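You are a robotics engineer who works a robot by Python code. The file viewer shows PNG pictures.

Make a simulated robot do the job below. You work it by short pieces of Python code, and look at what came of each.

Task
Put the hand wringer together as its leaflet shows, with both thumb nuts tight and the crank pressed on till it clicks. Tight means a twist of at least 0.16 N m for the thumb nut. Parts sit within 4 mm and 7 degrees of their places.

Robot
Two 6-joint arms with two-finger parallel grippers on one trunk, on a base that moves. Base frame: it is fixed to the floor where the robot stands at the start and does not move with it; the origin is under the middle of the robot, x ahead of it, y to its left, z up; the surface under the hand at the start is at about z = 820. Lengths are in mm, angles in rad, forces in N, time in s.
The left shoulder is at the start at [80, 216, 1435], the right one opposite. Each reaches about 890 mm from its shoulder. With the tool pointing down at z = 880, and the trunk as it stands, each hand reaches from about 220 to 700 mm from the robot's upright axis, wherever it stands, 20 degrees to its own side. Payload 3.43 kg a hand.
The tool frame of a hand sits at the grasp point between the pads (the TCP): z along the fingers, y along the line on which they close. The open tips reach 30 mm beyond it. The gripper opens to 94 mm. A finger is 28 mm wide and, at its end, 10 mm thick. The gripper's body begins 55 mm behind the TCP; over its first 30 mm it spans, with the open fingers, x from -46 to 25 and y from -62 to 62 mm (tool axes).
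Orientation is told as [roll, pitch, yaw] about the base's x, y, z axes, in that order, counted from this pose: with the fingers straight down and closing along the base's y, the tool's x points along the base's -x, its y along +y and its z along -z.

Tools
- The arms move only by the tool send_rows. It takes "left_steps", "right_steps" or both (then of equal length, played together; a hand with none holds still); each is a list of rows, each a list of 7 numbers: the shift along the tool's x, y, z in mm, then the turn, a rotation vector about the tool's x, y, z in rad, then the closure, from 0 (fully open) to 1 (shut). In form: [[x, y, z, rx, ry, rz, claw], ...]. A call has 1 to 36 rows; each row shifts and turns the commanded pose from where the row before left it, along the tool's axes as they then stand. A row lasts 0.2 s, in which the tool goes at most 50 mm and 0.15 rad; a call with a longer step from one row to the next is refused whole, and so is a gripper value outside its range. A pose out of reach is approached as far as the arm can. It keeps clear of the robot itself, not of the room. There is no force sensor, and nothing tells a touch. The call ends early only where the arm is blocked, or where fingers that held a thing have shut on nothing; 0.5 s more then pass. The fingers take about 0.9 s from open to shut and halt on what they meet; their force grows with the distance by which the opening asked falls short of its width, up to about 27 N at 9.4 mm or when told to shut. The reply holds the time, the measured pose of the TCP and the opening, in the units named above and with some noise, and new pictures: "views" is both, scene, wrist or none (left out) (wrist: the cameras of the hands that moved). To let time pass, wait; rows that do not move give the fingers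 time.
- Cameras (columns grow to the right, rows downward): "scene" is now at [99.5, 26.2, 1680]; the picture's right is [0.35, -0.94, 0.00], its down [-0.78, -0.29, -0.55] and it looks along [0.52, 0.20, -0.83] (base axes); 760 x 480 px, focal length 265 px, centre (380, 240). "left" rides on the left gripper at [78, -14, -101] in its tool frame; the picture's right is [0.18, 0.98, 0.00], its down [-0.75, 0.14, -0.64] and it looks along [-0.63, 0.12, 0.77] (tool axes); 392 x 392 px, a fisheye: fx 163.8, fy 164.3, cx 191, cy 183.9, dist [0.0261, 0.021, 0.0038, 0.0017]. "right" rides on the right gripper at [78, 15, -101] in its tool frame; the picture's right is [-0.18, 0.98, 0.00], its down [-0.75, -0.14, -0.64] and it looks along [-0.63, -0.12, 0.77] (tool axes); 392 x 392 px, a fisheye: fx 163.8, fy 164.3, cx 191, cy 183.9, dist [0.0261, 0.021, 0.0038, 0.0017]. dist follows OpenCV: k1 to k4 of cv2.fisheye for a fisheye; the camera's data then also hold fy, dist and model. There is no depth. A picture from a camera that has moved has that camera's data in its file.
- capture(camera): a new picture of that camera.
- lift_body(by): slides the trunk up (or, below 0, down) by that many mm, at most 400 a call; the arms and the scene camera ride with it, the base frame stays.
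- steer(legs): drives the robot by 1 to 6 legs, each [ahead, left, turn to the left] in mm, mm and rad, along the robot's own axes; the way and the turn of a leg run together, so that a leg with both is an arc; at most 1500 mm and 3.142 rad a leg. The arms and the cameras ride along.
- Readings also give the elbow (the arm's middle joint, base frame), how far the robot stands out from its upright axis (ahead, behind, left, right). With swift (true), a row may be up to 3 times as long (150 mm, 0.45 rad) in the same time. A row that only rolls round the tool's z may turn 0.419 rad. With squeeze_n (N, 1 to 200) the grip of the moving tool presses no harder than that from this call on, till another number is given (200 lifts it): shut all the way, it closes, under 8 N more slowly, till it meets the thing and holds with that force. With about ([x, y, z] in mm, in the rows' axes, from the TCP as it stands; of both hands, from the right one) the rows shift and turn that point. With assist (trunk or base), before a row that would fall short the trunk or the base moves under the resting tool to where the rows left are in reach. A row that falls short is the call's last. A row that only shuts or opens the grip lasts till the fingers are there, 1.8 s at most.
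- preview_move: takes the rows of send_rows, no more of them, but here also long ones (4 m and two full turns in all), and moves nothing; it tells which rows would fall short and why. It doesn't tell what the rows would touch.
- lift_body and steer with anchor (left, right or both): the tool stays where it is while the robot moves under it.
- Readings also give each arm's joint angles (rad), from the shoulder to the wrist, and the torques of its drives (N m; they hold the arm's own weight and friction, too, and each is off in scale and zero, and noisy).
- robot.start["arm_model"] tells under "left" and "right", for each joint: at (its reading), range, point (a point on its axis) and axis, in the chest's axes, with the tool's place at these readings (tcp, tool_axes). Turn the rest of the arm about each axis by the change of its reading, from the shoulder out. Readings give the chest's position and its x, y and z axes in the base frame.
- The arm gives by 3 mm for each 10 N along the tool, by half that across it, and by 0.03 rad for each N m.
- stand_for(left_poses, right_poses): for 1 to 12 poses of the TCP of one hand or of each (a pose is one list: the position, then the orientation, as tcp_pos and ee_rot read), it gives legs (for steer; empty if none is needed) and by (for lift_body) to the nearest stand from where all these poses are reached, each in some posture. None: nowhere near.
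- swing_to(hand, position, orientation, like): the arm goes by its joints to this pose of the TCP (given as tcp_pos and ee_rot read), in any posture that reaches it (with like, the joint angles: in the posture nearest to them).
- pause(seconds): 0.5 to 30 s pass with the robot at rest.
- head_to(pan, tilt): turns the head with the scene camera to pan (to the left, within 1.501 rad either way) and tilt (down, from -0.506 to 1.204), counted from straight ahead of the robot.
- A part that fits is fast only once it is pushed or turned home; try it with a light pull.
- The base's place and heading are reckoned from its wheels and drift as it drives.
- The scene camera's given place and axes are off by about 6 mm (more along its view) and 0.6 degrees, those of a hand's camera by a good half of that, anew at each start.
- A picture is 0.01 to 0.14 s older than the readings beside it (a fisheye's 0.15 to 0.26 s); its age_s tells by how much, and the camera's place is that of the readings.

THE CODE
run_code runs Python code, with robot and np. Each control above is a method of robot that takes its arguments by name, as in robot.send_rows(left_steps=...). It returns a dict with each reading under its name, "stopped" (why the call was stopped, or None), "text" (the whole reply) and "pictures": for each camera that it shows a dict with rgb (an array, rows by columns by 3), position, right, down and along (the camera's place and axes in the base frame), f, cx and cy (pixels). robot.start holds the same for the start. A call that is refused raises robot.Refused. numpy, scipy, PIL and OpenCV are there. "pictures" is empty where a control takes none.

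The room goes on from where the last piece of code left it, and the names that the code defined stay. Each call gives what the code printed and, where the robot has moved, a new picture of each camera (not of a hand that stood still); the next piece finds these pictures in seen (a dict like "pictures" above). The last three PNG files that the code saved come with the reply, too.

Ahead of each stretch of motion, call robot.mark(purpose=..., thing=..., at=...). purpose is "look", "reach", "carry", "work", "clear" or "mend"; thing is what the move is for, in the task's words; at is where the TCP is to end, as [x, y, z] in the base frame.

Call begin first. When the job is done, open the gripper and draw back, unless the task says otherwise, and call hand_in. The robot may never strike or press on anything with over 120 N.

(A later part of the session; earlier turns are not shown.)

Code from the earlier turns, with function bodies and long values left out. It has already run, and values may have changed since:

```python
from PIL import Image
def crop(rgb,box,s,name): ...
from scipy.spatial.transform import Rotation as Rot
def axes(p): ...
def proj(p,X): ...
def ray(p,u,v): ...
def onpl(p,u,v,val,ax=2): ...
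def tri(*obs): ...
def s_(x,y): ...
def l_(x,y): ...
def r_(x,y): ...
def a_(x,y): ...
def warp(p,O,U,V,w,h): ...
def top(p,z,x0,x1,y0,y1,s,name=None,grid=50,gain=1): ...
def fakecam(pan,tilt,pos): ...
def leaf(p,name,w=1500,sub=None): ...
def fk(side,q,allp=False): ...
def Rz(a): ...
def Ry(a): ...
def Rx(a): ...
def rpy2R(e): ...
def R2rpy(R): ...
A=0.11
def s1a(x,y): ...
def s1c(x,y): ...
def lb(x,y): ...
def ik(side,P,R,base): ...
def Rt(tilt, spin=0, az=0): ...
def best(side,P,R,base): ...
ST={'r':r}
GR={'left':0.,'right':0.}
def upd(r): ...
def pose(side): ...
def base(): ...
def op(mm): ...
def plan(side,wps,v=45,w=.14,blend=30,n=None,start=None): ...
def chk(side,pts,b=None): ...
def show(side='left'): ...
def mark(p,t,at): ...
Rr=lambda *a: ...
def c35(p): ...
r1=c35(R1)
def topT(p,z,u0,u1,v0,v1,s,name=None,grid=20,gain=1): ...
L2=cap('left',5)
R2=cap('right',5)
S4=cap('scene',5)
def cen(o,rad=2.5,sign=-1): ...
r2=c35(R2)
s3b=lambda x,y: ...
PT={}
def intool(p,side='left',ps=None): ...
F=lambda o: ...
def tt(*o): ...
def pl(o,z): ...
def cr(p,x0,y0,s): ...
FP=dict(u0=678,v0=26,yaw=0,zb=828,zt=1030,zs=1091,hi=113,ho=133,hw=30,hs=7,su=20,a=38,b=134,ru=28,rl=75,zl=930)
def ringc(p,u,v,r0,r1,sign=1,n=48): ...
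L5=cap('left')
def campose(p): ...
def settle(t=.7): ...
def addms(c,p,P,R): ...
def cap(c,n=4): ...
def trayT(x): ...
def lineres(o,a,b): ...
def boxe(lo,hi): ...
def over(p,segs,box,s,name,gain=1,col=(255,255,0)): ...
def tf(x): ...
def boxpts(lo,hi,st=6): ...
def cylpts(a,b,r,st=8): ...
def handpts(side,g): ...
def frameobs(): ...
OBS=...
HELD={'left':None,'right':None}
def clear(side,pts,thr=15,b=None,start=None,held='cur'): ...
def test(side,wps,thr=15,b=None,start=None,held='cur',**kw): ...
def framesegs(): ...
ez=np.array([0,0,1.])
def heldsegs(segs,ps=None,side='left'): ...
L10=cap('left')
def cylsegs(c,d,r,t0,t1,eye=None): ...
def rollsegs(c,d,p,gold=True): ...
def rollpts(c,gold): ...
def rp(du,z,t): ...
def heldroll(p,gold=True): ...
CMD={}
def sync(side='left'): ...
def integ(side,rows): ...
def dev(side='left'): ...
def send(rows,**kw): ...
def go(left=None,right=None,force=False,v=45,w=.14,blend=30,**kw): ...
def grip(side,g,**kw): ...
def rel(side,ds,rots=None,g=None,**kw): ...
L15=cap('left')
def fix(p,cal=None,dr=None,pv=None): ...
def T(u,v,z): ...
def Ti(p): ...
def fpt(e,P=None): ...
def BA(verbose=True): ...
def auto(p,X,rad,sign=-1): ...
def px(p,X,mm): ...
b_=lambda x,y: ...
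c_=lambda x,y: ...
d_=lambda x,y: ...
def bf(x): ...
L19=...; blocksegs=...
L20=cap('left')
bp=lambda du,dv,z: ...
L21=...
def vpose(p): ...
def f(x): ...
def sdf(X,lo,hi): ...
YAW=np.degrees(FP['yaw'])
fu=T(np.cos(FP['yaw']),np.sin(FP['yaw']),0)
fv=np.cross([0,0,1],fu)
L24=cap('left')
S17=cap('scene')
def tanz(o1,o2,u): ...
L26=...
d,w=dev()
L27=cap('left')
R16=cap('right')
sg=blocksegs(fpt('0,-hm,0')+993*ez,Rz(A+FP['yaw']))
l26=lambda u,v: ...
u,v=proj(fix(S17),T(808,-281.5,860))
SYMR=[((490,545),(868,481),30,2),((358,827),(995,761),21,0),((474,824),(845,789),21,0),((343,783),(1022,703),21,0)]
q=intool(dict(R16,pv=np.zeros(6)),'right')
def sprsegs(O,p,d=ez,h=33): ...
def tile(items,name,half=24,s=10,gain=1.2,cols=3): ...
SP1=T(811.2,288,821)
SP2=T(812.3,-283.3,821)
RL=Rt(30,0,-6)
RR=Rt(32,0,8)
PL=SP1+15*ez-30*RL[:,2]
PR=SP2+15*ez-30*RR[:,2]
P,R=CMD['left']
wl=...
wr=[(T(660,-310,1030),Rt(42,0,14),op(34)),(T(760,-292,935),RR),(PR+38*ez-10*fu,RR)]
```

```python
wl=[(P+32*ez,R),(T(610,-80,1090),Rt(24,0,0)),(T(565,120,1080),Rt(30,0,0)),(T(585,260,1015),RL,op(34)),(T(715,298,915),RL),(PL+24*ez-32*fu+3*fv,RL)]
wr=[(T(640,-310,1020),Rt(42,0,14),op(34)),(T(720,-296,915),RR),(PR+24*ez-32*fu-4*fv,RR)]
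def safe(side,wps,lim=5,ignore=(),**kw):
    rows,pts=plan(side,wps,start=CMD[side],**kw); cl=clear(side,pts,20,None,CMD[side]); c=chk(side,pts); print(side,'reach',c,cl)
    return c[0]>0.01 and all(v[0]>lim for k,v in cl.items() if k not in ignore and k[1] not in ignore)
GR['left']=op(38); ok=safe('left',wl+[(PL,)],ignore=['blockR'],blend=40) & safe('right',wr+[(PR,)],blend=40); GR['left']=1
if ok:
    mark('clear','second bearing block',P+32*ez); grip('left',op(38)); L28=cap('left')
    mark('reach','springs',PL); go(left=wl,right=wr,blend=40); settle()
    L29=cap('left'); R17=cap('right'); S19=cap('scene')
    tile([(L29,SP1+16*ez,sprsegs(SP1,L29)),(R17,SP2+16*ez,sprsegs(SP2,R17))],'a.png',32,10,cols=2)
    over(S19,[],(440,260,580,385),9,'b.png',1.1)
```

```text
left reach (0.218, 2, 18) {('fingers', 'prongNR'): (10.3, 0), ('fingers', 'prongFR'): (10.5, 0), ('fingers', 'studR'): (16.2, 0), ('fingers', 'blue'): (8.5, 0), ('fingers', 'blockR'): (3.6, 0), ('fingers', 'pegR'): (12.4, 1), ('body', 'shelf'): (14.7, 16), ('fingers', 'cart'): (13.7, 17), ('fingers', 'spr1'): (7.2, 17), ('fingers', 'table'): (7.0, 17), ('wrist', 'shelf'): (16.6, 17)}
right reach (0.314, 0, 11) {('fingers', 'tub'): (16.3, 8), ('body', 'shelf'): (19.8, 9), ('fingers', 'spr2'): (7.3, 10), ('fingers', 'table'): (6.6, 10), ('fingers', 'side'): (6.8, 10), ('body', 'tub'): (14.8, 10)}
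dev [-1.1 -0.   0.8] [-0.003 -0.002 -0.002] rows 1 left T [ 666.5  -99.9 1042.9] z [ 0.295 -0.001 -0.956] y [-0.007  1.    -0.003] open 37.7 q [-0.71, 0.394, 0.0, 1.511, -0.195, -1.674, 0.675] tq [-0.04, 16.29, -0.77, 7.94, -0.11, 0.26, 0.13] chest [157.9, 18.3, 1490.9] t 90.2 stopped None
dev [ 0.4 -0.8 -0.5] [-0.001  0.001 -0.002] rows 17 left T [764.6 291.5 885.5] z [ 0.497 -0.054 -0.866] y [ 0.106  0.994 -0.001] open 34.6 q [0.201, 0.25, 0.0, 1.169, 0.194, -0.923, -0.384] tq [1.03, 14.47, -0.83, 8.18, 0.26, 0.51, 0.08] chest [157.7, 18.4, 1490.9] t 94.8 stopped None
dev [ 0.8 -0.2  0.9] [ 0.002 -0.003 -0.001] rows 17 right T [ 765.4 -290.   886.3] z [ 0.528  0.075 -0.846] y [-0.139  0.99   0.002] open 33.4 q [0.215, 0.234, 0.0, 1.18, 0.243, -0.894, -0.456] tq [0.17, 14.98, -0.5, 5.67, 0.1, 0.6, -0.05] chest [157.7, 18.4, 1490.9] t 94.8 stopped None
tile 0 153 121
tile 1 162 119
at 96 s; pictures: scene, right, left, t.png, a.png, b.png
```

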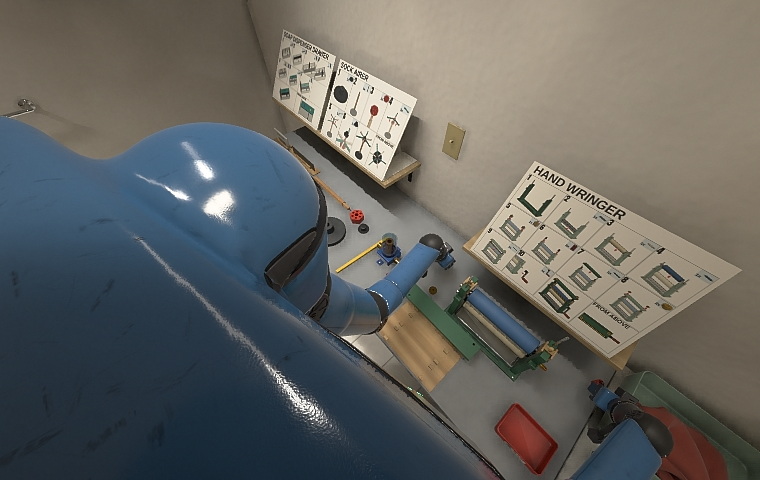

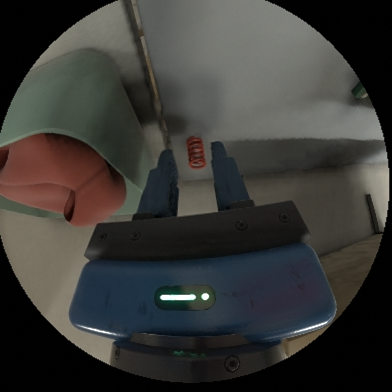

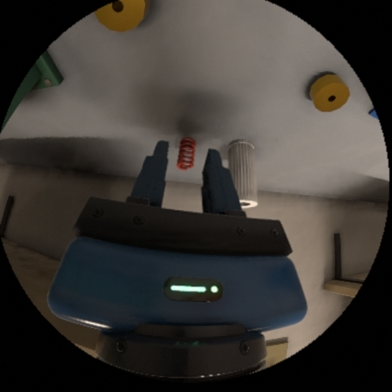

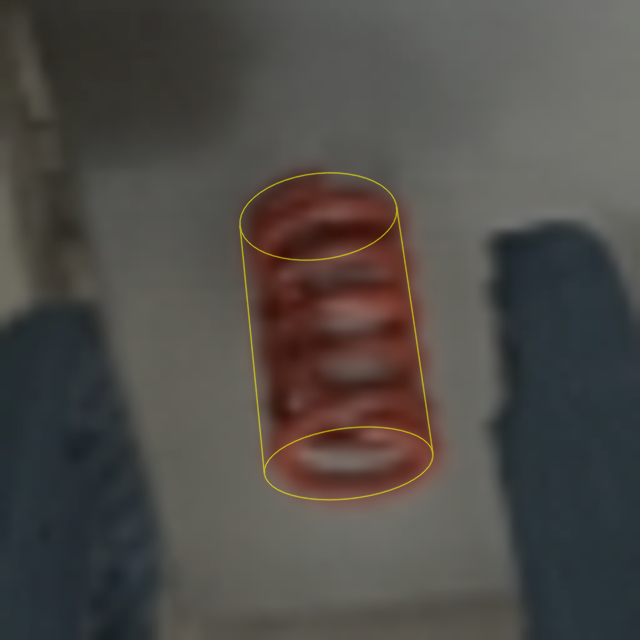

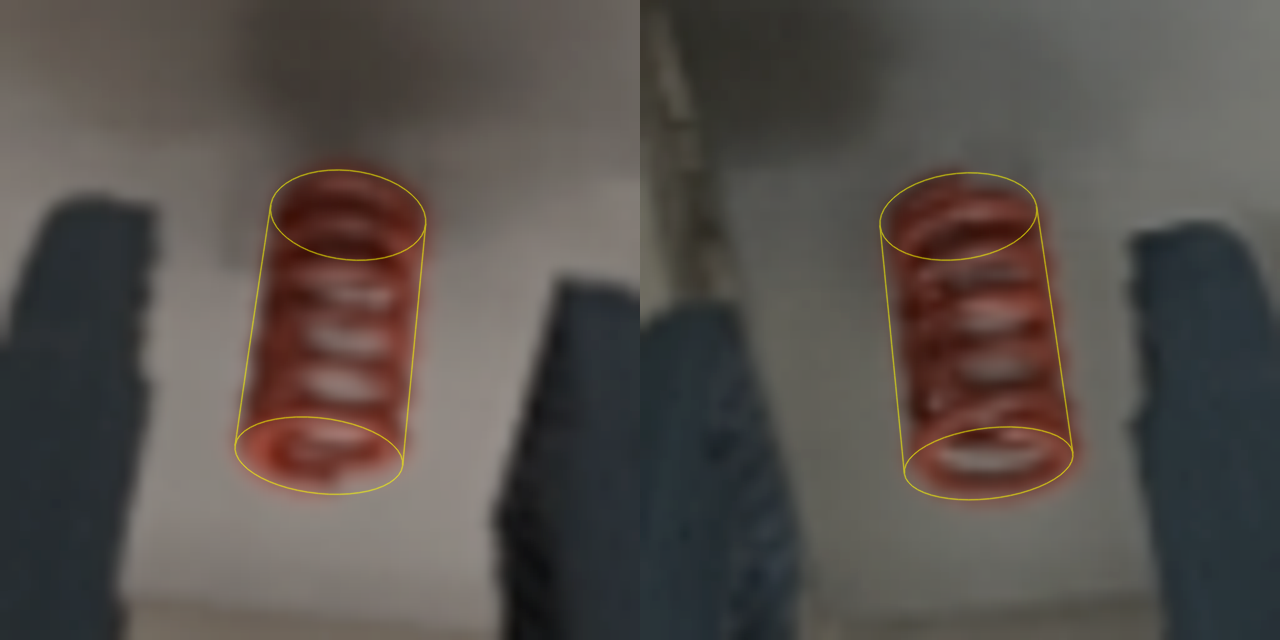

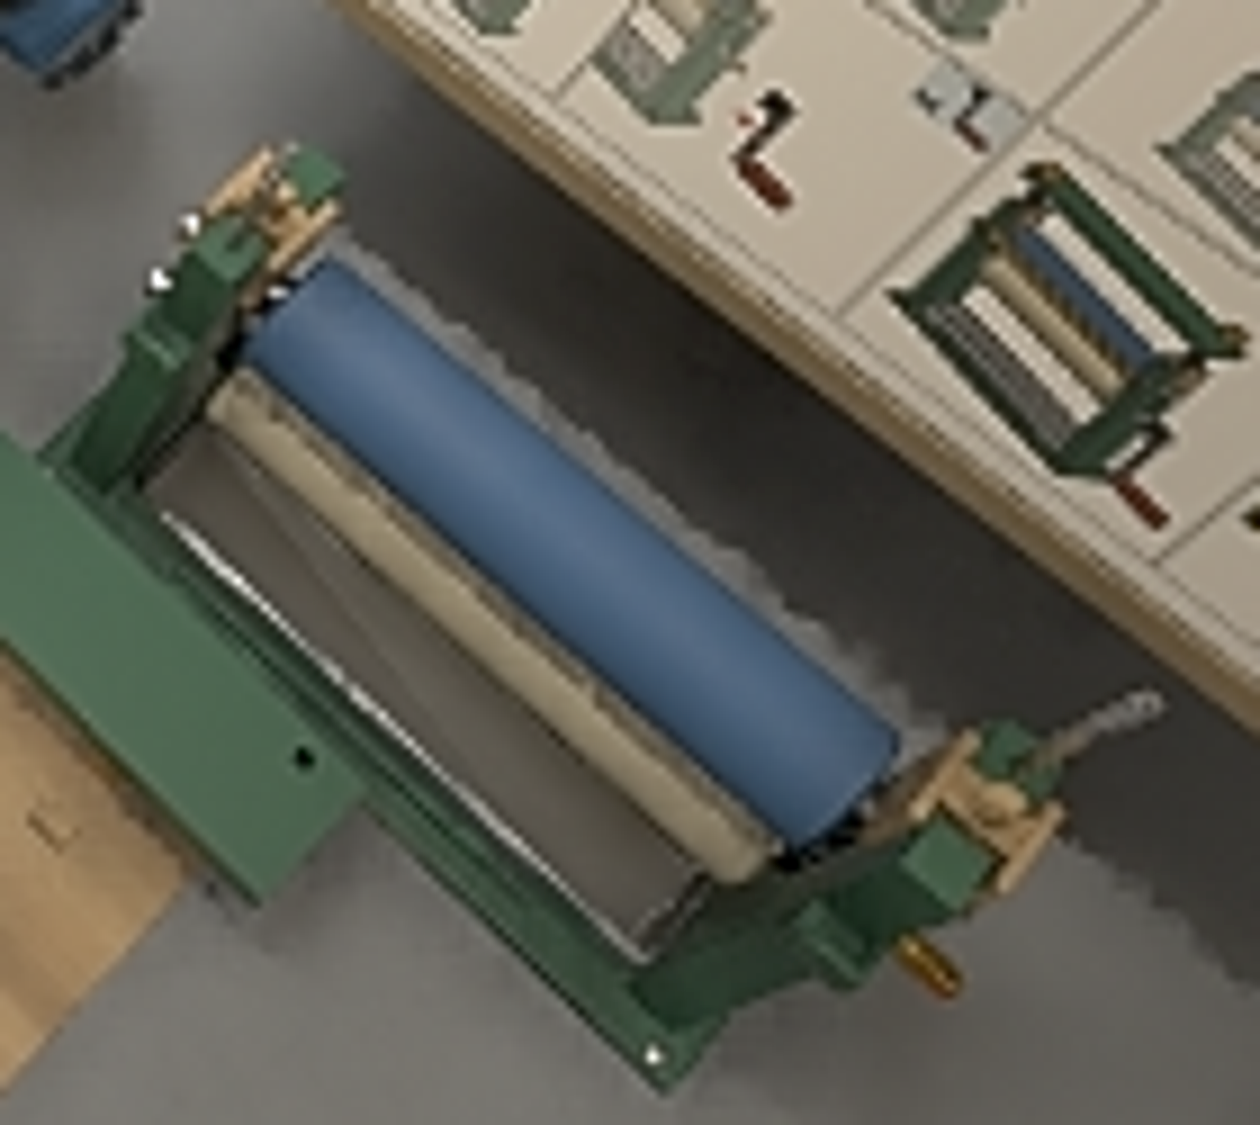

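```python
SP1=T(810.8,288.2,821); SP2=T(812.3,-282.7,821); PL=SP1+15*ez-30*RL[:,2]; PR=SP2+15*ez-30*RR[:,2]
go(left=[(PL,RL)],right=[(PR,RR)],v=20); send({'left':[[0]*6+[1]],'right':[[0]*6+[1]]},squeeze_n=15)
L30=cap('left'); R18=cap('right'); SH={}
for s_n,p,SP in (('left',L30,SP1),('right',R18,SP2)):
    P,R=p['pose']; o=R.T@(SP-P); d=R.T@ez; print(o,d); o[1]=0; d[1]=0; SH[s_n]=(o,d); HELD[s_n]=cylpts(o,o+33*d,9.6,3)
OBS.pop('spr1');OBS.pop('spr2')
def hs(s_n,p,ps=None):
    P,R=ps or p['pose']; return sprsegs(P+R@SH[s_n][0],p,R@SH[s_n][1],32.5)
tile([(L30,SP1+16*ez,hs('left',L30)),(R18,SP2+16*ez,hs('right',R18))],'a.png',32,10,cols=2)
RL2=Rt(30,0,YAW); RR2=Rt(32,0,YAW)
sl=lambda du,dv,z:(fpt('0,hm,0')+du*fu+dv*fv+z*ez-RL2@SH['left'][0],RL2); sr=lambda du,dv,z:(fpt('0,-hm,0')+du*fu+dv*fv+z*ez-RR2@SH['right'][0],RR2)
wl=[(PL+20*ez-15*fu,RL),(T(715,298,915),RL),(T(655,275,1070),RL2),sl(9,45,1088),sl(9,0,1088),sl(0,0,1066),sl(0,0,1044)]
wr=[(PR+20*ez-15*fu,RR),(T(715,-292,915),RR),(T(630,-235,1050),RR2),sr(-20,-45,1056),sr(-6,0,1054),sr(0,0,1044)]
ok=safe('left',wl,lim=4,ignore=['table','side'],blend=20,v=38)&safe('right',wr,lim=3,ignore=['table','side'],blend=20,v=38)
if ok and all(15<ST['r'][s_n+'_opening']<22 for s_n in SH):
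    mark('carry','springs',sl(0,0,1025)[0]); go(left=wl,right=wr,blend=20,v=38); settle()
    L31=cap('left'); R19=cap('right'); S20=cap('scene')
    bl=blocksegs(fpt('0,hm,0')+994*ez,Rz(A+FP['yaw'])); br=blocksegs(fpt('0,-hm,0')+994*ez,Rz(A+FP['yaw']))
    XL=fpt('0,hm,0')+1037*ez; XR=fpt('0,-hm,0')+1037*ez
    tile([(L31,XL,hs('left',L31)+bl),(R19,XR,hs('right',R19)+br),(L31,XL,[]),(R19,XR,[])],'b.png',40,8,1.4,cols=2)
```

```text
dev [ 0.  -0.9 -1.7] [-0.001  0.001 -0.002] rows 4 left T [795.9 288.9 860.3] z [ 0.497 -0.054 -0.866] y [ 0.106  0.994 -0.001] open 34.6 q [0.18, 0.387, 0.0, 0.881, 0.208, -0.773, -0.398] tq [0.62, 15.51, -1.23, 7.86, 0.26, 0.44, 0.09] chest [157.4, 18.4, 1490.9] t 96.9 stopped None
dev [ 0.2 -0.8  1.7] [ 0.003 -0.006 -0.001] rows 4 right T [ 796.8 -285.7  863.1] z [ 0.53   0.076 -0.845] y [-0.139  0.99   0.002] open 33.4 q [0.192, 0.374, 0.0, 0.895, 0.26, -0.747, -0.475] tq [0.2, 16.31, -0.58, 5.47, -0.01, 0.55, 0.02] chest [157.4, 18.4, 1490.9] t 96.9 stopped None
dev [-0.8 -1.6 -0.6] [-0.002 -0.     0.001] rows 1 left T [795.  288.2 861.4] z [ 0.497 -0.053 -0.866] y [ 0.104  0.995 -0.002] open 18.2 q [0.18, 0.387, 0.0, 0.881, 0.206, -0.775, -0.398] tq [0.81, 16.98, -0.79, 7.79, 0.39, 0.61, 0.13] chest [157.8, 18.4, 1490.9] t 99.2 stopped None
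dev [ 0.1 -0.4  1.8] [ 0.003 -0.003  0.001] rows 1 right T [ 796.7 -285.3  863.2] z [ 0.527  0.077 -0.846] y [-0.14   0.99   0.003] open 19.0 q [0.19, 0.374, 0.0, 0.899, 0.258, -0.75, -0.471] tq [0.19, 16.85, -0.61, 5.1, 0.1, 0.69, -0.04] chest [157.8, 18.4, 1490.9] t 99.2 stopped None
[ 6.623  2.449 42.026] [-0.5   -0.002 -0.866]
[ 9.931  0.09  43.396] [-0.533  0.002 -0.846]
tile 0 156 127
tile 1 160 124
left reach (0.267, 11, 14) {('wrist', 'shelf'): (17.1, 0), ('fingers', 'table'): (10.5, 0), ('load', 'table'): (3.7, 0), ('body', 'shelf'): (10.6, 1), ('fingers', 'studL'): (3.9, 12), ('load', 'studL'): (6.2, 13), ('load', 'pegL'): (8.4, 13), ('fingers', 'pegL'): (17.2, 13), ('load', 'blockL'): (18.0, 13)}
right reach (0.363, 9, 13) {('body', 'tub'): (18.4, 0), ('fingers', 'table'): (10.1, 0), ('fingers', 'side'): (15.5, 0), ('load', 'table'): (0.9, 0), ('body', 'shelf'): (15.5, 1), ('fingers', 'studR'): (6.8, 12), ('load', 'studR'): (6.1, 12), ('load', 'pegR'): (8.3, 12), ('fingers', 'pegR'): (18.6, 12), ('load', 'blockR'): (18.0, 12)}
at 99 s; pictures: scene, right, left, t.png, a.png
```

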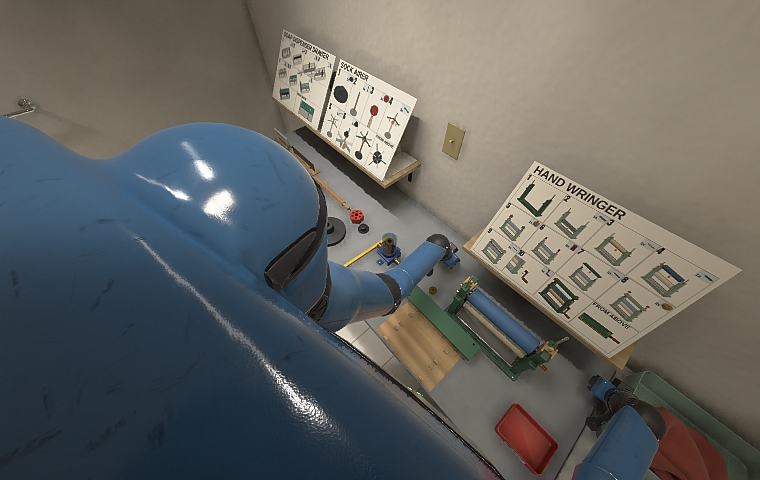

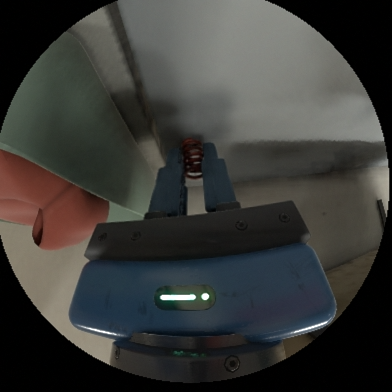

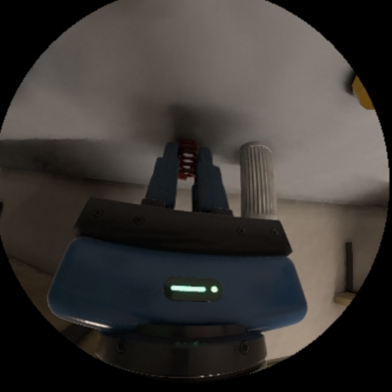

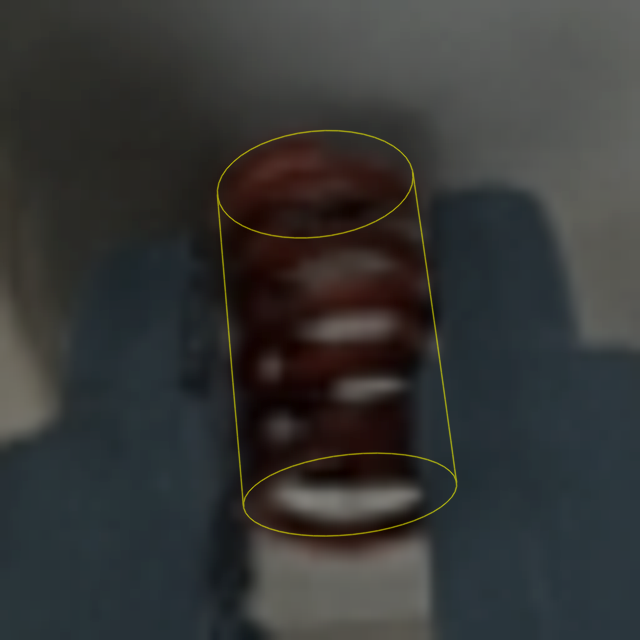

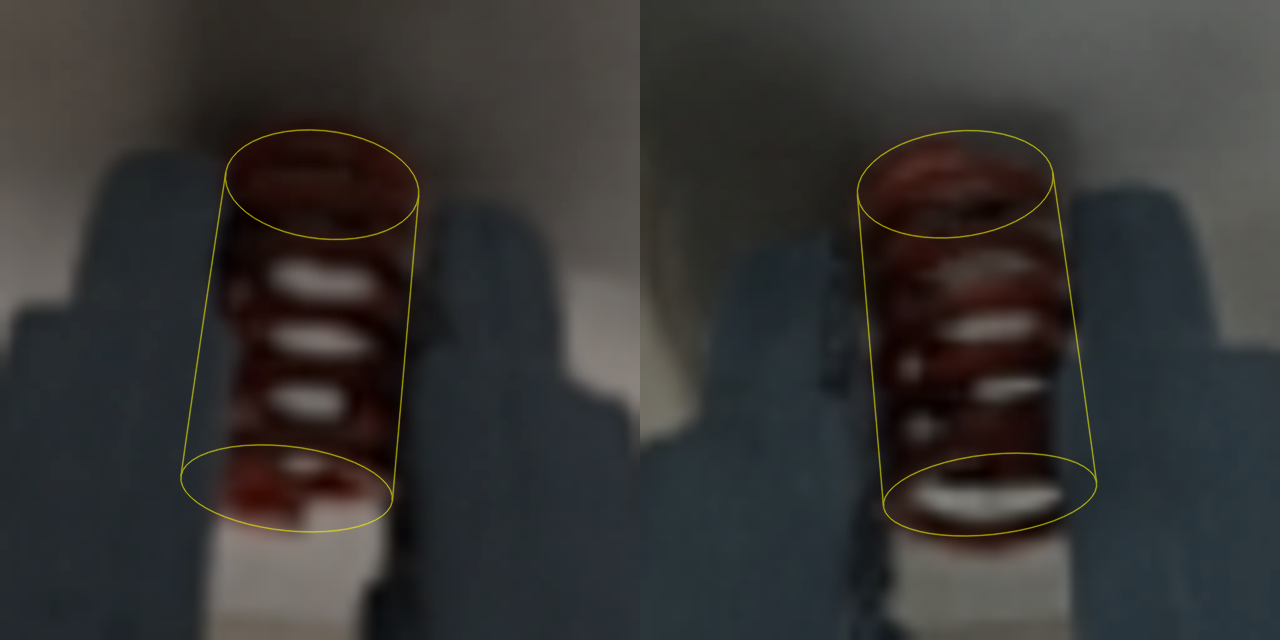

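```python
import os
def tile(items,name,half=24,s=10,gain=1.2,cols=3):
    ims=[]; TL.clear()
    for p,X,sg in items:
        u,v=proj(fix(p),X); x0,y0=int(u)-half,int(v)-half; i=len(ims); TL.append(cr(p,x0-(i%cols)*2*half,y0-(i//cols)*2*half,s)); over(p,sg,(x0,y0,x0+2*half,y0+2*half),s,'t.bmp',gain); ims.append(np.array(Image.open('t.bmp')))
    while len(ims)%cols: ims.append(ims[0]*0)
    Image.fromarray(np.vstack([np.hstack(ims[i:i+cols]) for i in range(0,len(ims),cols)])).save(name)
TL=[]
wl=[(PL+20*ez-15*fu,RL),(T(712,298,912),RL),(T(655,275,1075),RL2),sl(9,45,1095),sl(9,0,1095),sl(1,0,1066),sl(0,0,1044)]
ok=safe('left',wl,lim=4,ignore=['table','side'],blend=20,v=38)
if ok:
    mark('carry','springs',sl(0,0,1025)[0]); go(left=wl,right=wr,blend=20,v=38); settle()
    L31=cap('left'); R19=cap('right'); S20=cap('scene')
    bl=blocksegs(fpt('0,hm,0')+994*ez,Rz(A+FP['yaw'])); br=blocksegs(fpt('0,-hm,0')+994*ez,Rz(A+FP['yaw']))
    XL=fpt('0,hm,0')+1037*ez; XR=fpt('0,-hm,0')+1037*ez
    tile([(L31,XL,hs('left',L31)+bl),(R19,XR,hs('right',R19)+br),(L31,XL,[]),(R19,XR,[])],'b.png',40,8,1.4,cols=2)
```

```text
left reach (0.25, 10, 14) {('wrist', 'shelf'): (17.1, 0), ('fingers', 'table'): (10.6, 0), ('load', 'table'): (3.8, 0), ('body', 'shelf'): (11.6, 1), ('fingers', 'studL'): (5.0, 12), ('load', 'studL'): (6.2, 13), ('load', 'pegL'): (8.4, 13), ('fingers', 'pegL'): (17.2, 13), ('load', 'blockL'): (18.0, 13)}
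dev [ 0.1  0.3 -0.4] [-0.005  0.001  0.003] rows 14 left T [ 659.3  149.9 1083.3] z [ 0.5    0.001 -0.866] y [-0.012  1.    -0.005] open 18.2 q [-0.208, -0.009, 0.0, 2.128, -0.103, -1.604, 0.188] tq [0.71, 9.68, -0.96, 8.84, 0.03, 0.35, 0.05] chest [157.9, 18.5, 1490.9] t 102.4 stopped None
dev [0.1 0.3 2.4] [-0.002  0.     0.003] rows 14 right T [ 662.2  -99.4 1088.5] z [ 0.529  0.005 -0.848] y [-0.012  1.    -0.002] open 19.0 q [-0.347, 0.021, 0.0, 2.094, -0.176, -1.583, 0.286] tq [0.76, 10.5, -0.81, 5.65, -0.24, 0.72, -0.07] chest [157.9, 18.5, 1490.9] t 102.4 stopped None
at 103 s; pictures: scene, right, left, b.png
```

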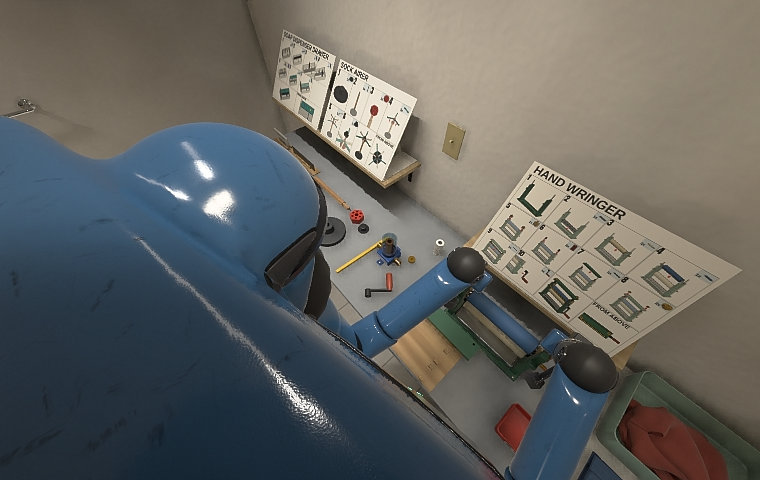

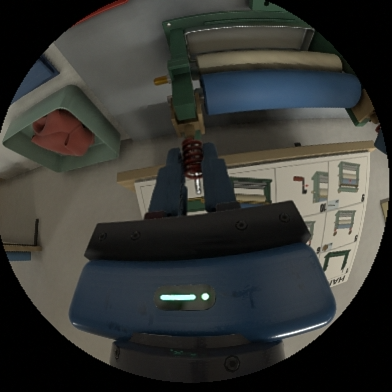

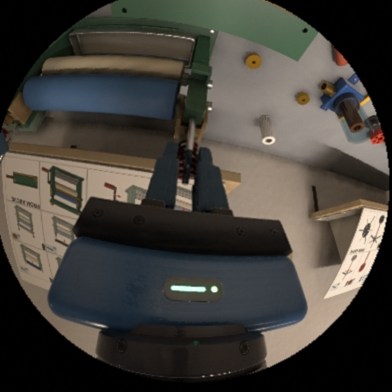

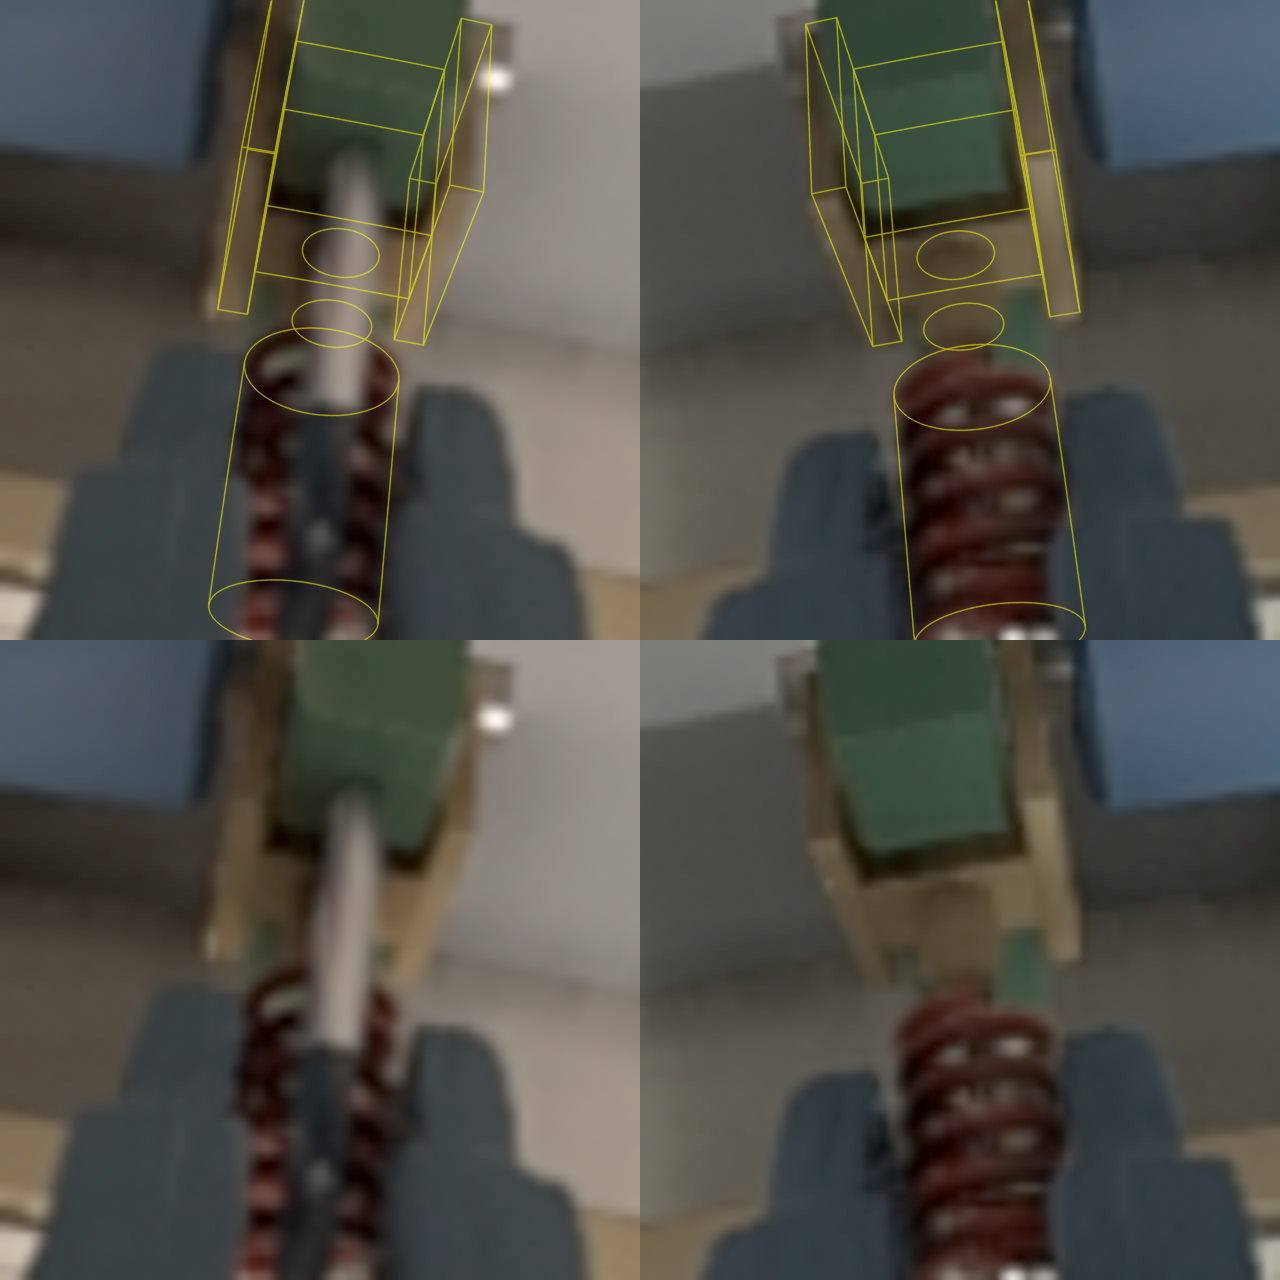

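```python
Pl,Rl=CMD['left']; Pr,Rr_=CMD['right']
go(left=[(Pl-1.5*fv-3*ez,),(Pl-1.5*fv-18.5*ez,)],right=[(Pr-.9*fv-4*ez,),(Pr-.9*fv-21.5*ez,)],v=5,blend=2); settle(.5)
L32=cap('left'); R20=cap('right')
tile([(L32,XL,hs('left',L32)+bl),(R20,XR,hs('right',R20)+br),(L32,XL,[]),(R20,XR,[])],'b.png',40,8,1.4,cols=2)
```

```text
dev [-0.3  1.2  0.7] [-0.003 -0.006  0.003] rows 6 left T [ 659.   149.4 1065.9] z [ 0.506  0.003 -0.863] y [-0.012  1.    -0.003] open 18.2 q [-0.213, -0.026, 0.0, 2.086, -0.11, -1.541, 0.199] tq [-0.48, 6.88, -1.21, 7.16, 0.5, -0.06, 0.13] chest [156.1, 18.6, 1489.9] t 104.5 stopped None
dev [0.4 2.3 3.2] [-0.003 -0.002  0.003] rows 6 right T [ 662.5  -98.3 1067.8] z [ 0.531  0.003 -0.847] y [-0.012  1.    -0.003] open 19.0 q [-0.346, 0.0, 0.0, 2.051, -0.178, -1.518, 0.295] tq [-0.26, 8.87, -0.49, 3.85, -0.18, 0.44, 0.02] chest [156.1, 18.6, 1489.9] t 104.5 stopped None
at 105 s; pictures: scene, right, left, b.png
```

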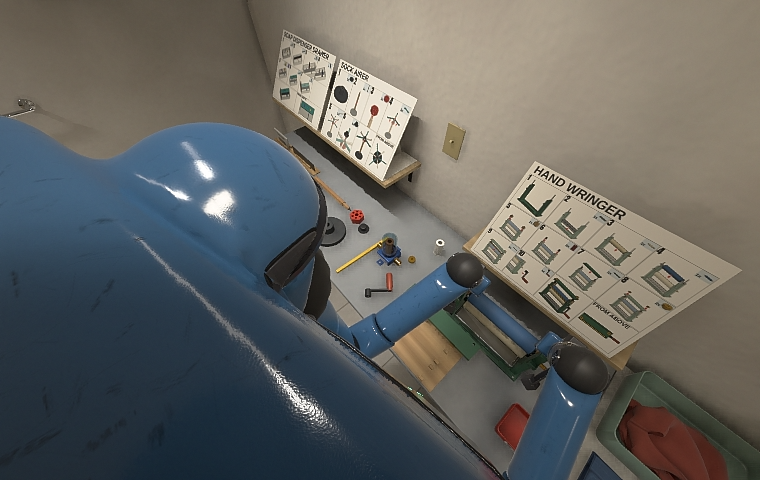

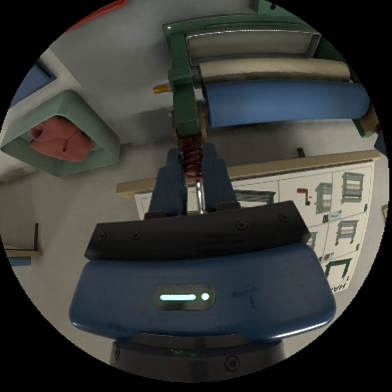

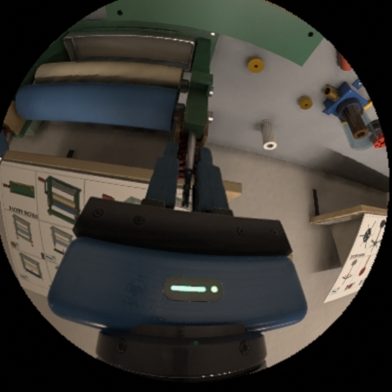

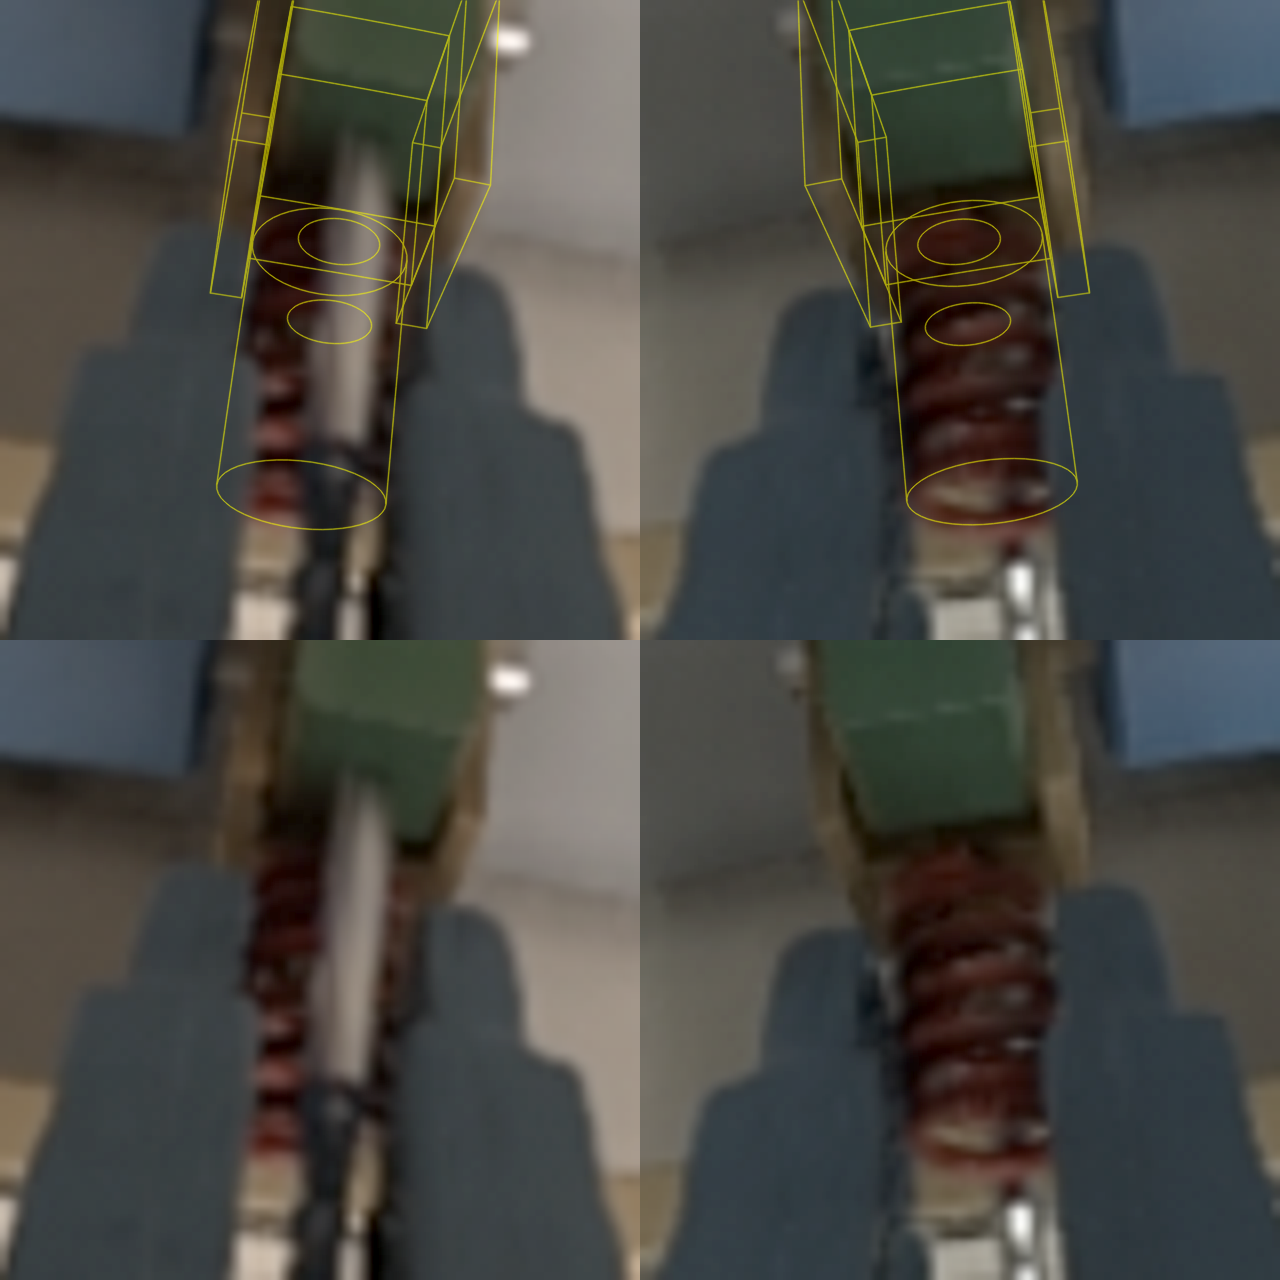

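```python
hL,hR=PT['holeL'],PT['holeR']; Cm=(hL+hR)/2; print(Ti(hL),Ti(hR),Ti(Cm),np.linalg.norm(hL-hR),np.linalg.norm(fpt('-su,hm,0')-fpt('su,-hm,0')))
ang=lambda d:np.arctan2(Ti(d)[1],Ti(d)[0]); print('hole line',ang(hL-hR),'stud line',ang(fpt('-su,hm,0')-fpt('su,-hm,0')))
def beamsegs(C,R,t=16): return [np.array(x)@R.T+C for x in boxe([-31,-145,-t],[31,145,0])]+cylsegs(C+R@[-18.6,124.7,0],R[:,2],3.8,0,0)+cylsegs(C+R@[18.6,-124.7,0],R[:,2],3.8,0,0)
sg=beamsegs(Cm,Rz(A+.008))
over(L15,sg,(40,0,160,210),5,'a.png',1.3); over(L10,sg,(200,90,330,230),8,'b.png',1.3); over(L20,sg,(230,0,392,160),7,'c.png',1.3)
b=base()
for zc in (1490,1508):
  for ln in (15,20,25):
    Rb=Rot.from_rotvec(-fu*np.radians(ln)).as_matrix()@Rt(0,90,YAW); print(zc,ln,Ti(Rb[:,2]),[round(float(ik('left',X-30*Rb[:,2],Rb,(*b[:3],zc))[0][1]),2) for X in (Cm-14*ez,fpt('0,0,1103'),fpt('-70,0,1103'),fpt('-85,30,1040'))])
```

```text
[569.756 278.925 870.662] [608.703  29.679 870.024] [589.23  154.302 870.343] 252.27135359324507 252.12706214454715
hole line 1.7258031860367977 stud line 1.7289698453298405
1490 15 [ 0.002 -0.259 -0.966] [0.46, -0.1, -0.17, -0.02]
1490 20 [ 0.003 -0.342 -0.94 ] [0.46, -0.06, -0.12, 0.02]
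1490 25 [ 0.004 -0.423 -0.906] [0.46, -0.02, -0.08, 0.06]
1508 15 [ 0.002 -0.259 -0.966] [0.52, -0.05, -0.12, 0.04]
1508 20 [ 0.003 -0.342 -0.94 ] [0.52, -0.01, -0.07, 0.07]
1508 25 [ 0.004 -0.423 -0.906] [0.51, 0.02, -0.03, 0.11]
at 105 s; pictures: a.png, b.png, c.png
```

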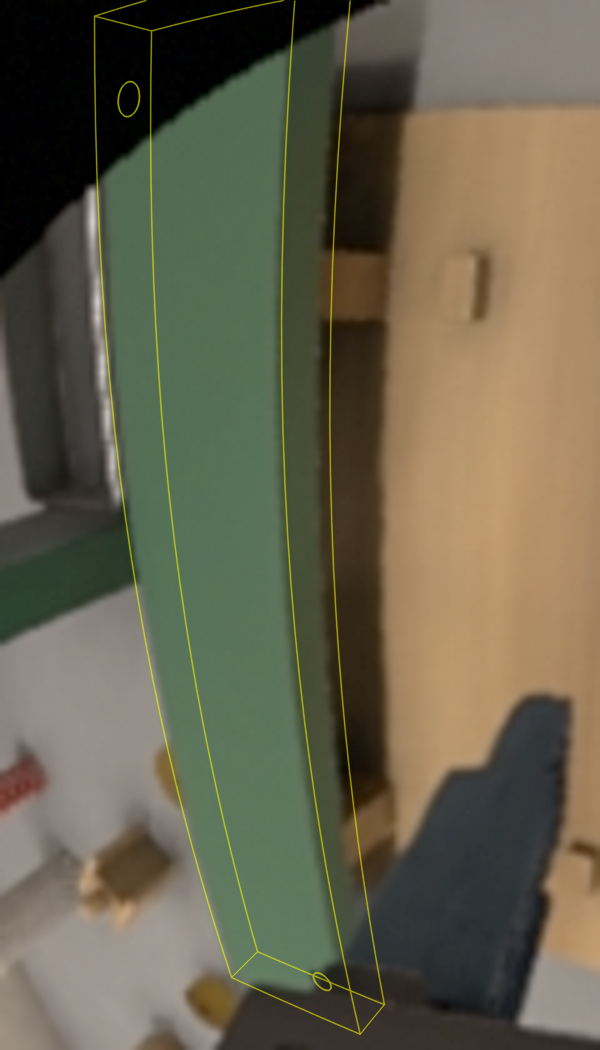

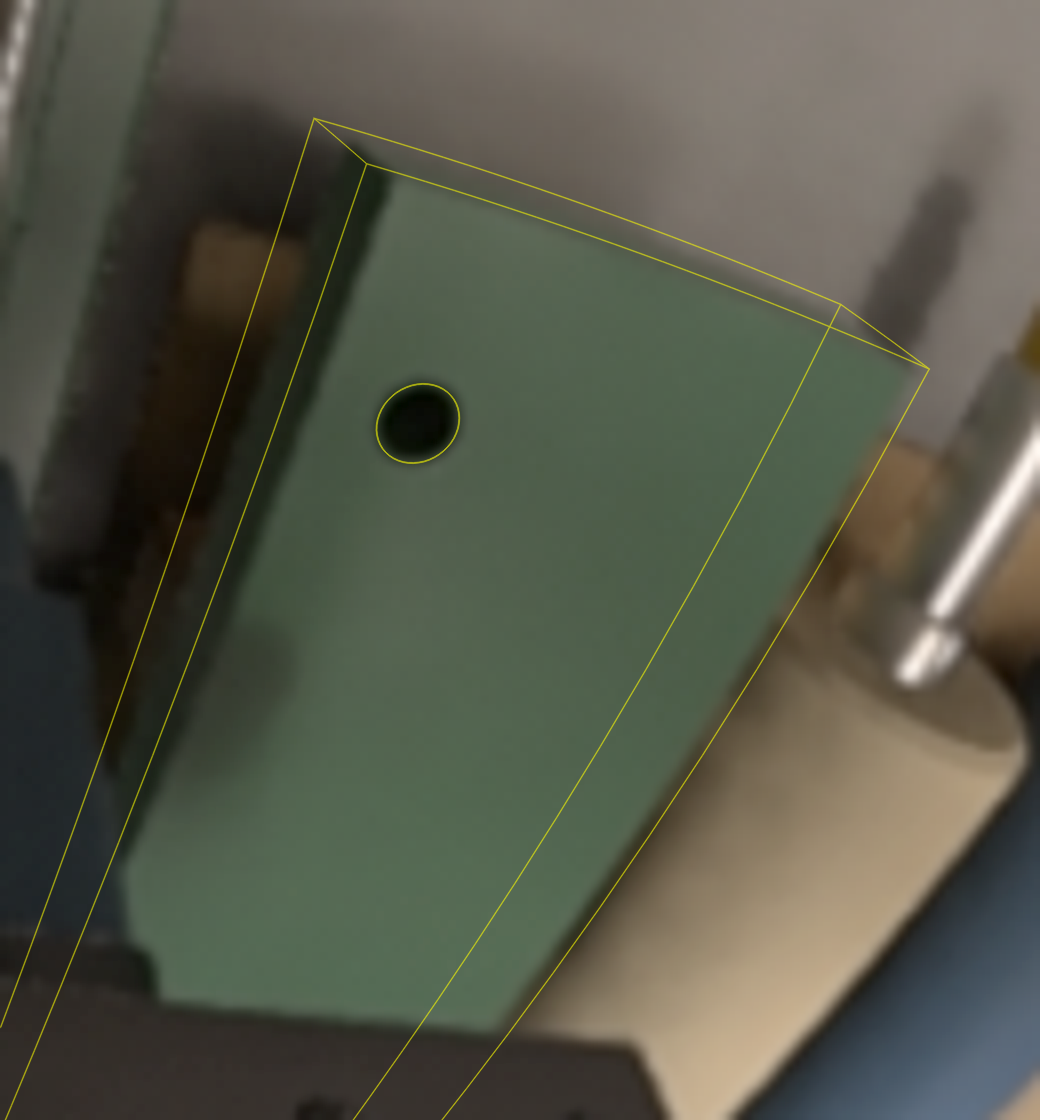

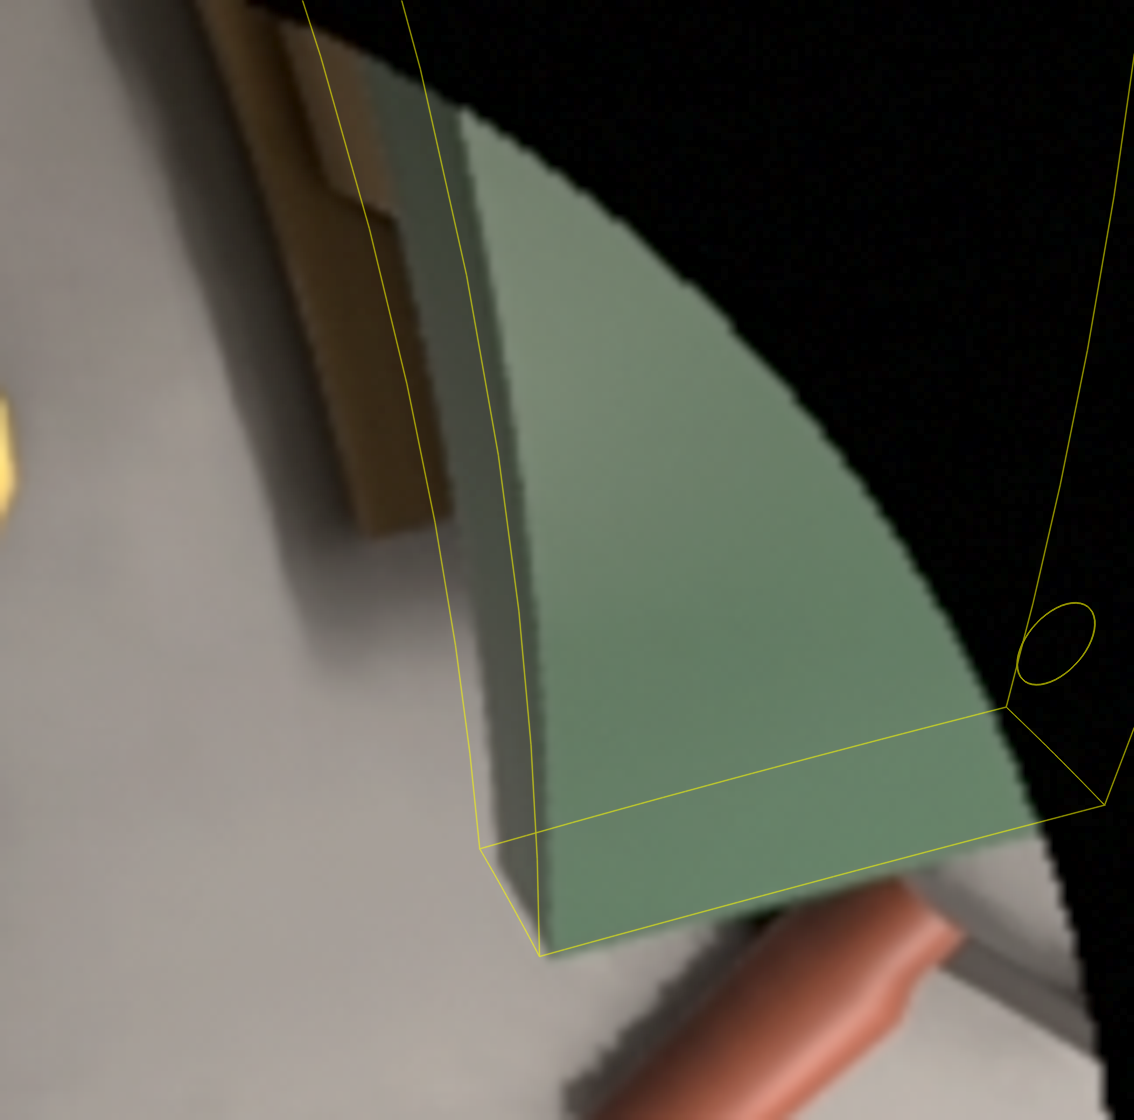

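```python
Rv=Rt(0,90,YAW); R0v=Rt(0,0,0)
ps={'beampick':(Cm+15*ez,Rv),'beamtop':(fpt('0,0,1136'),Rv),'nutLtop':(fpt('-su,hm,1130'),R0v),'nutLend':(fpt('-su,hm,1098'),R0v),'nutRtop':(fpt('su,-hm,1130'),R0v),'nutRend':(fpt('su,-hm,1098'),R0v),'nut1':(T(666,246,855),R0v),'nut2':(T(700,392,855),R0v),'guard':(T(553,542,853),Rt(20,0,0)),'crank':(T(490,385,853),R0v)}
for (u,v) in [(40,-30),(30,-30),(20,-10),(30,-60),(20,-100)]:
    b=T(u,v,0); s=''
    for k,(P,R) in ps.items():
        ok=[z for z in range(1050,1511,10) if ik('left',P,R,(b[0],b[1],A,z))[0][1]>0.02 and ik('left',P,R,(b[0],b[1],A,z))[0][2]<678]
        s+=f' {k} {(min(ok),max(ok)) if ok else None}'
    print(u,v,s)
print(ST['r']['trunk travel left (down, up)'],ST['r']['robot x, y, heading'])
```

```text
40 -30  beampick (1330, 1510) beamtop (1490, 1510) nutLtop None nutLend (1490, 1510) nutRtop (1380, 1510) nutRend (1350, 1510) nut1 (1240, 1450) nut2 (1160, 1340) guard (1150, 1490) crank (1310, 1510)
30 -30  beampick (1320, 1510) beamtop (1480, 1510) nutLtop None nutLend (1490, 1510) nutRtop (1360, 1510) nutRend (1330, 1490) nut1 (1230, 1440) nut2 (1140, 1320) guard (1150, 1480) crank (1310, 1510)
20 -10  beampick (1310, 1510) beamtop (1460, 1510) nutLtop (1510, 1510) nutLend (1470, 1510) nutRtop (1260, 1440) nutRend (1230, 1410) nut1 (1220, 1430) nut2 (1140, 1310) guard (1150, 1490) crank (1310, 1510)
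30 -60  beampick (1320, 1510) beamtop (1490, 1510) nutLtop None nutLend (1490, 1510) nutRtop (1390, 1510) nutRend (1360, 1510) nut1 (1230, 1430) nut2 (1120, 1290) guard (1130, 1450) crank (1300, 1510)
20 -100  beampick (1310, 1510) beamtop (1490, 1510) nutLtop (1510, 1510) nutLend (1480, 1510) nutRtop (1400, 1510) nutRend (1370, 1510) nut1 (1210, 1400) nut2 (1050, 1210) guard (1090, 1400) crank (1290, 1510)
[-821.0, 19.0] [156.8, 18.3, 0.114]
at 105 s; pictures: none, as the robot has not moved
```

```python
HELD['left']=HELD['right']=None
for n,e_ in (('pegL','0,hm,0'),('pegR','0,-hm,0')): OBS[n]=([*Ti(fpt(e_))[:2],1020],[9.6,1058])
Pl,Rl=CMD['left']; Pr,Rr_=CMD['right']
wl=[(Pl+68*ez,Rl),(T(690,180,1150),Rt(27,35,0),op(55)),(T(725,204,1145),Rt(22,90,0),op(74))]
wr=[(Pr+66*ez-10*fu,Rr_),(T(660,-170,1165),Rt(45,0,12)),(T(690,-295,1186),Rt(62,0,32))]
GR['left']=GR['right']=op(34); ok=safe('left',wl,blend=15)&safe('right',wr,blend=15); GR['left']=GR['right']=1
if ok:
    mark('clear','springs',Pl+68*ez); send({'left':[[0]*6+[op(34)]],'right':[[0]*6+[op(34)]]},squeeze_n=200); L33=cap('left'); R21=cap('right')
    go(left=wl,right=wr,blend=15); S21=cap('scene')
    tile([(L33,XL,sprsegs(XL-12*ez,L33)),(R21,XR,sprsegs(XR-12*ez,R21)),(S21,XL,sprsegs(XL-12*ez,S21)),(S21,XR,sprsegs(XR-12*ez,S21))],'b.png',40,8,1.4,cols=2)
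```

```text
left reach (0.111, 13, 14) {('fingers', 'prongNL'): (16.8, 0), ('fingers', 'studL'): (12.3, 0), ('fingers', 'blockL'): (11.7, 0), ('fingers', 'pegL'): (5.9, 0)}
right reach (0.226, 3, 8) {('fingers', 'prongNR'): (16.6, 0), ('fingers', 'studR'): (13.7, 0), ('fingers', 'blockR'): (11.3, 0), ('fingers', 'pegR'): (6.5, 0)}
dev [-0.4 -0.9  0.5] [0.003 0.001 0.003] rows 1 left T [ 658.8  147.3 1065.7] z [ 0.499  0.008 -0.866] y [-0.011  1.     0.003] open 34.1 q [-0.22, -0.024, 0.0, 2.082, -0.117, -1.546, 0.202] tq [0.66, 9.4, -1.03, 8.26, 0.01, 0.46, 0.09] chest [156.5, 18.8, 1490.7] t 106.3 stopped None
dev [1.1 0.2 2.1] [-0.003 -0.002  0.003] rows 1 right T [ 663.2 -100.4 1066.7] z [ 0.531  0.003 -0.847] y [-0.012  1.    -0.003] open 33.7 q [-0.346, -0.002, 0.0, 2.049, -0.178, -1.513, 0.297] tq [0.71, 10.89, -0.56, 5.64, -0.26, 0.55, -0.02] chest [156.5, 18.8, 1490.7] t 106.3 stopped None
dev [-1.1 -0.9 -1.3] [-0.003 -0.001 -0.001] rows 14 left T [ 723.9  203.1 1143.7] z [ 0.376 -0.003 -0.927] y [-0.927 -0.    -0.376] open 73.0 q [-0.031, 0.307, 0.0, 1.974, -0.01, -1.897, 1.597] tq [0.3, 14.85, -0.97, 7.21, 0.03, 0.47, 0.07] chest [156.8, 18.4, 1490.7] t 109.5 stopped None
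dev [-0.6  0.4 -0.8] [ 0.002 -0.004  0.001] rows 14 right T [ 689.4 -294.6 1185.2] z [ 0.75   0.469 -0.466] y [-0.53   0.848 -0.   ] open 33.7 q [0.536, 0.073, 0.0, 2.107, 0.906, -1.503, -0.819] tq [-0.18, 11.69, -0.61, 5.11, 0.51, 0.83, 0.03] chest [156.8, 18.4, 1490.7] t 109.5 stopped None
at 109 s; pictures: scene, right, left, b.png
```

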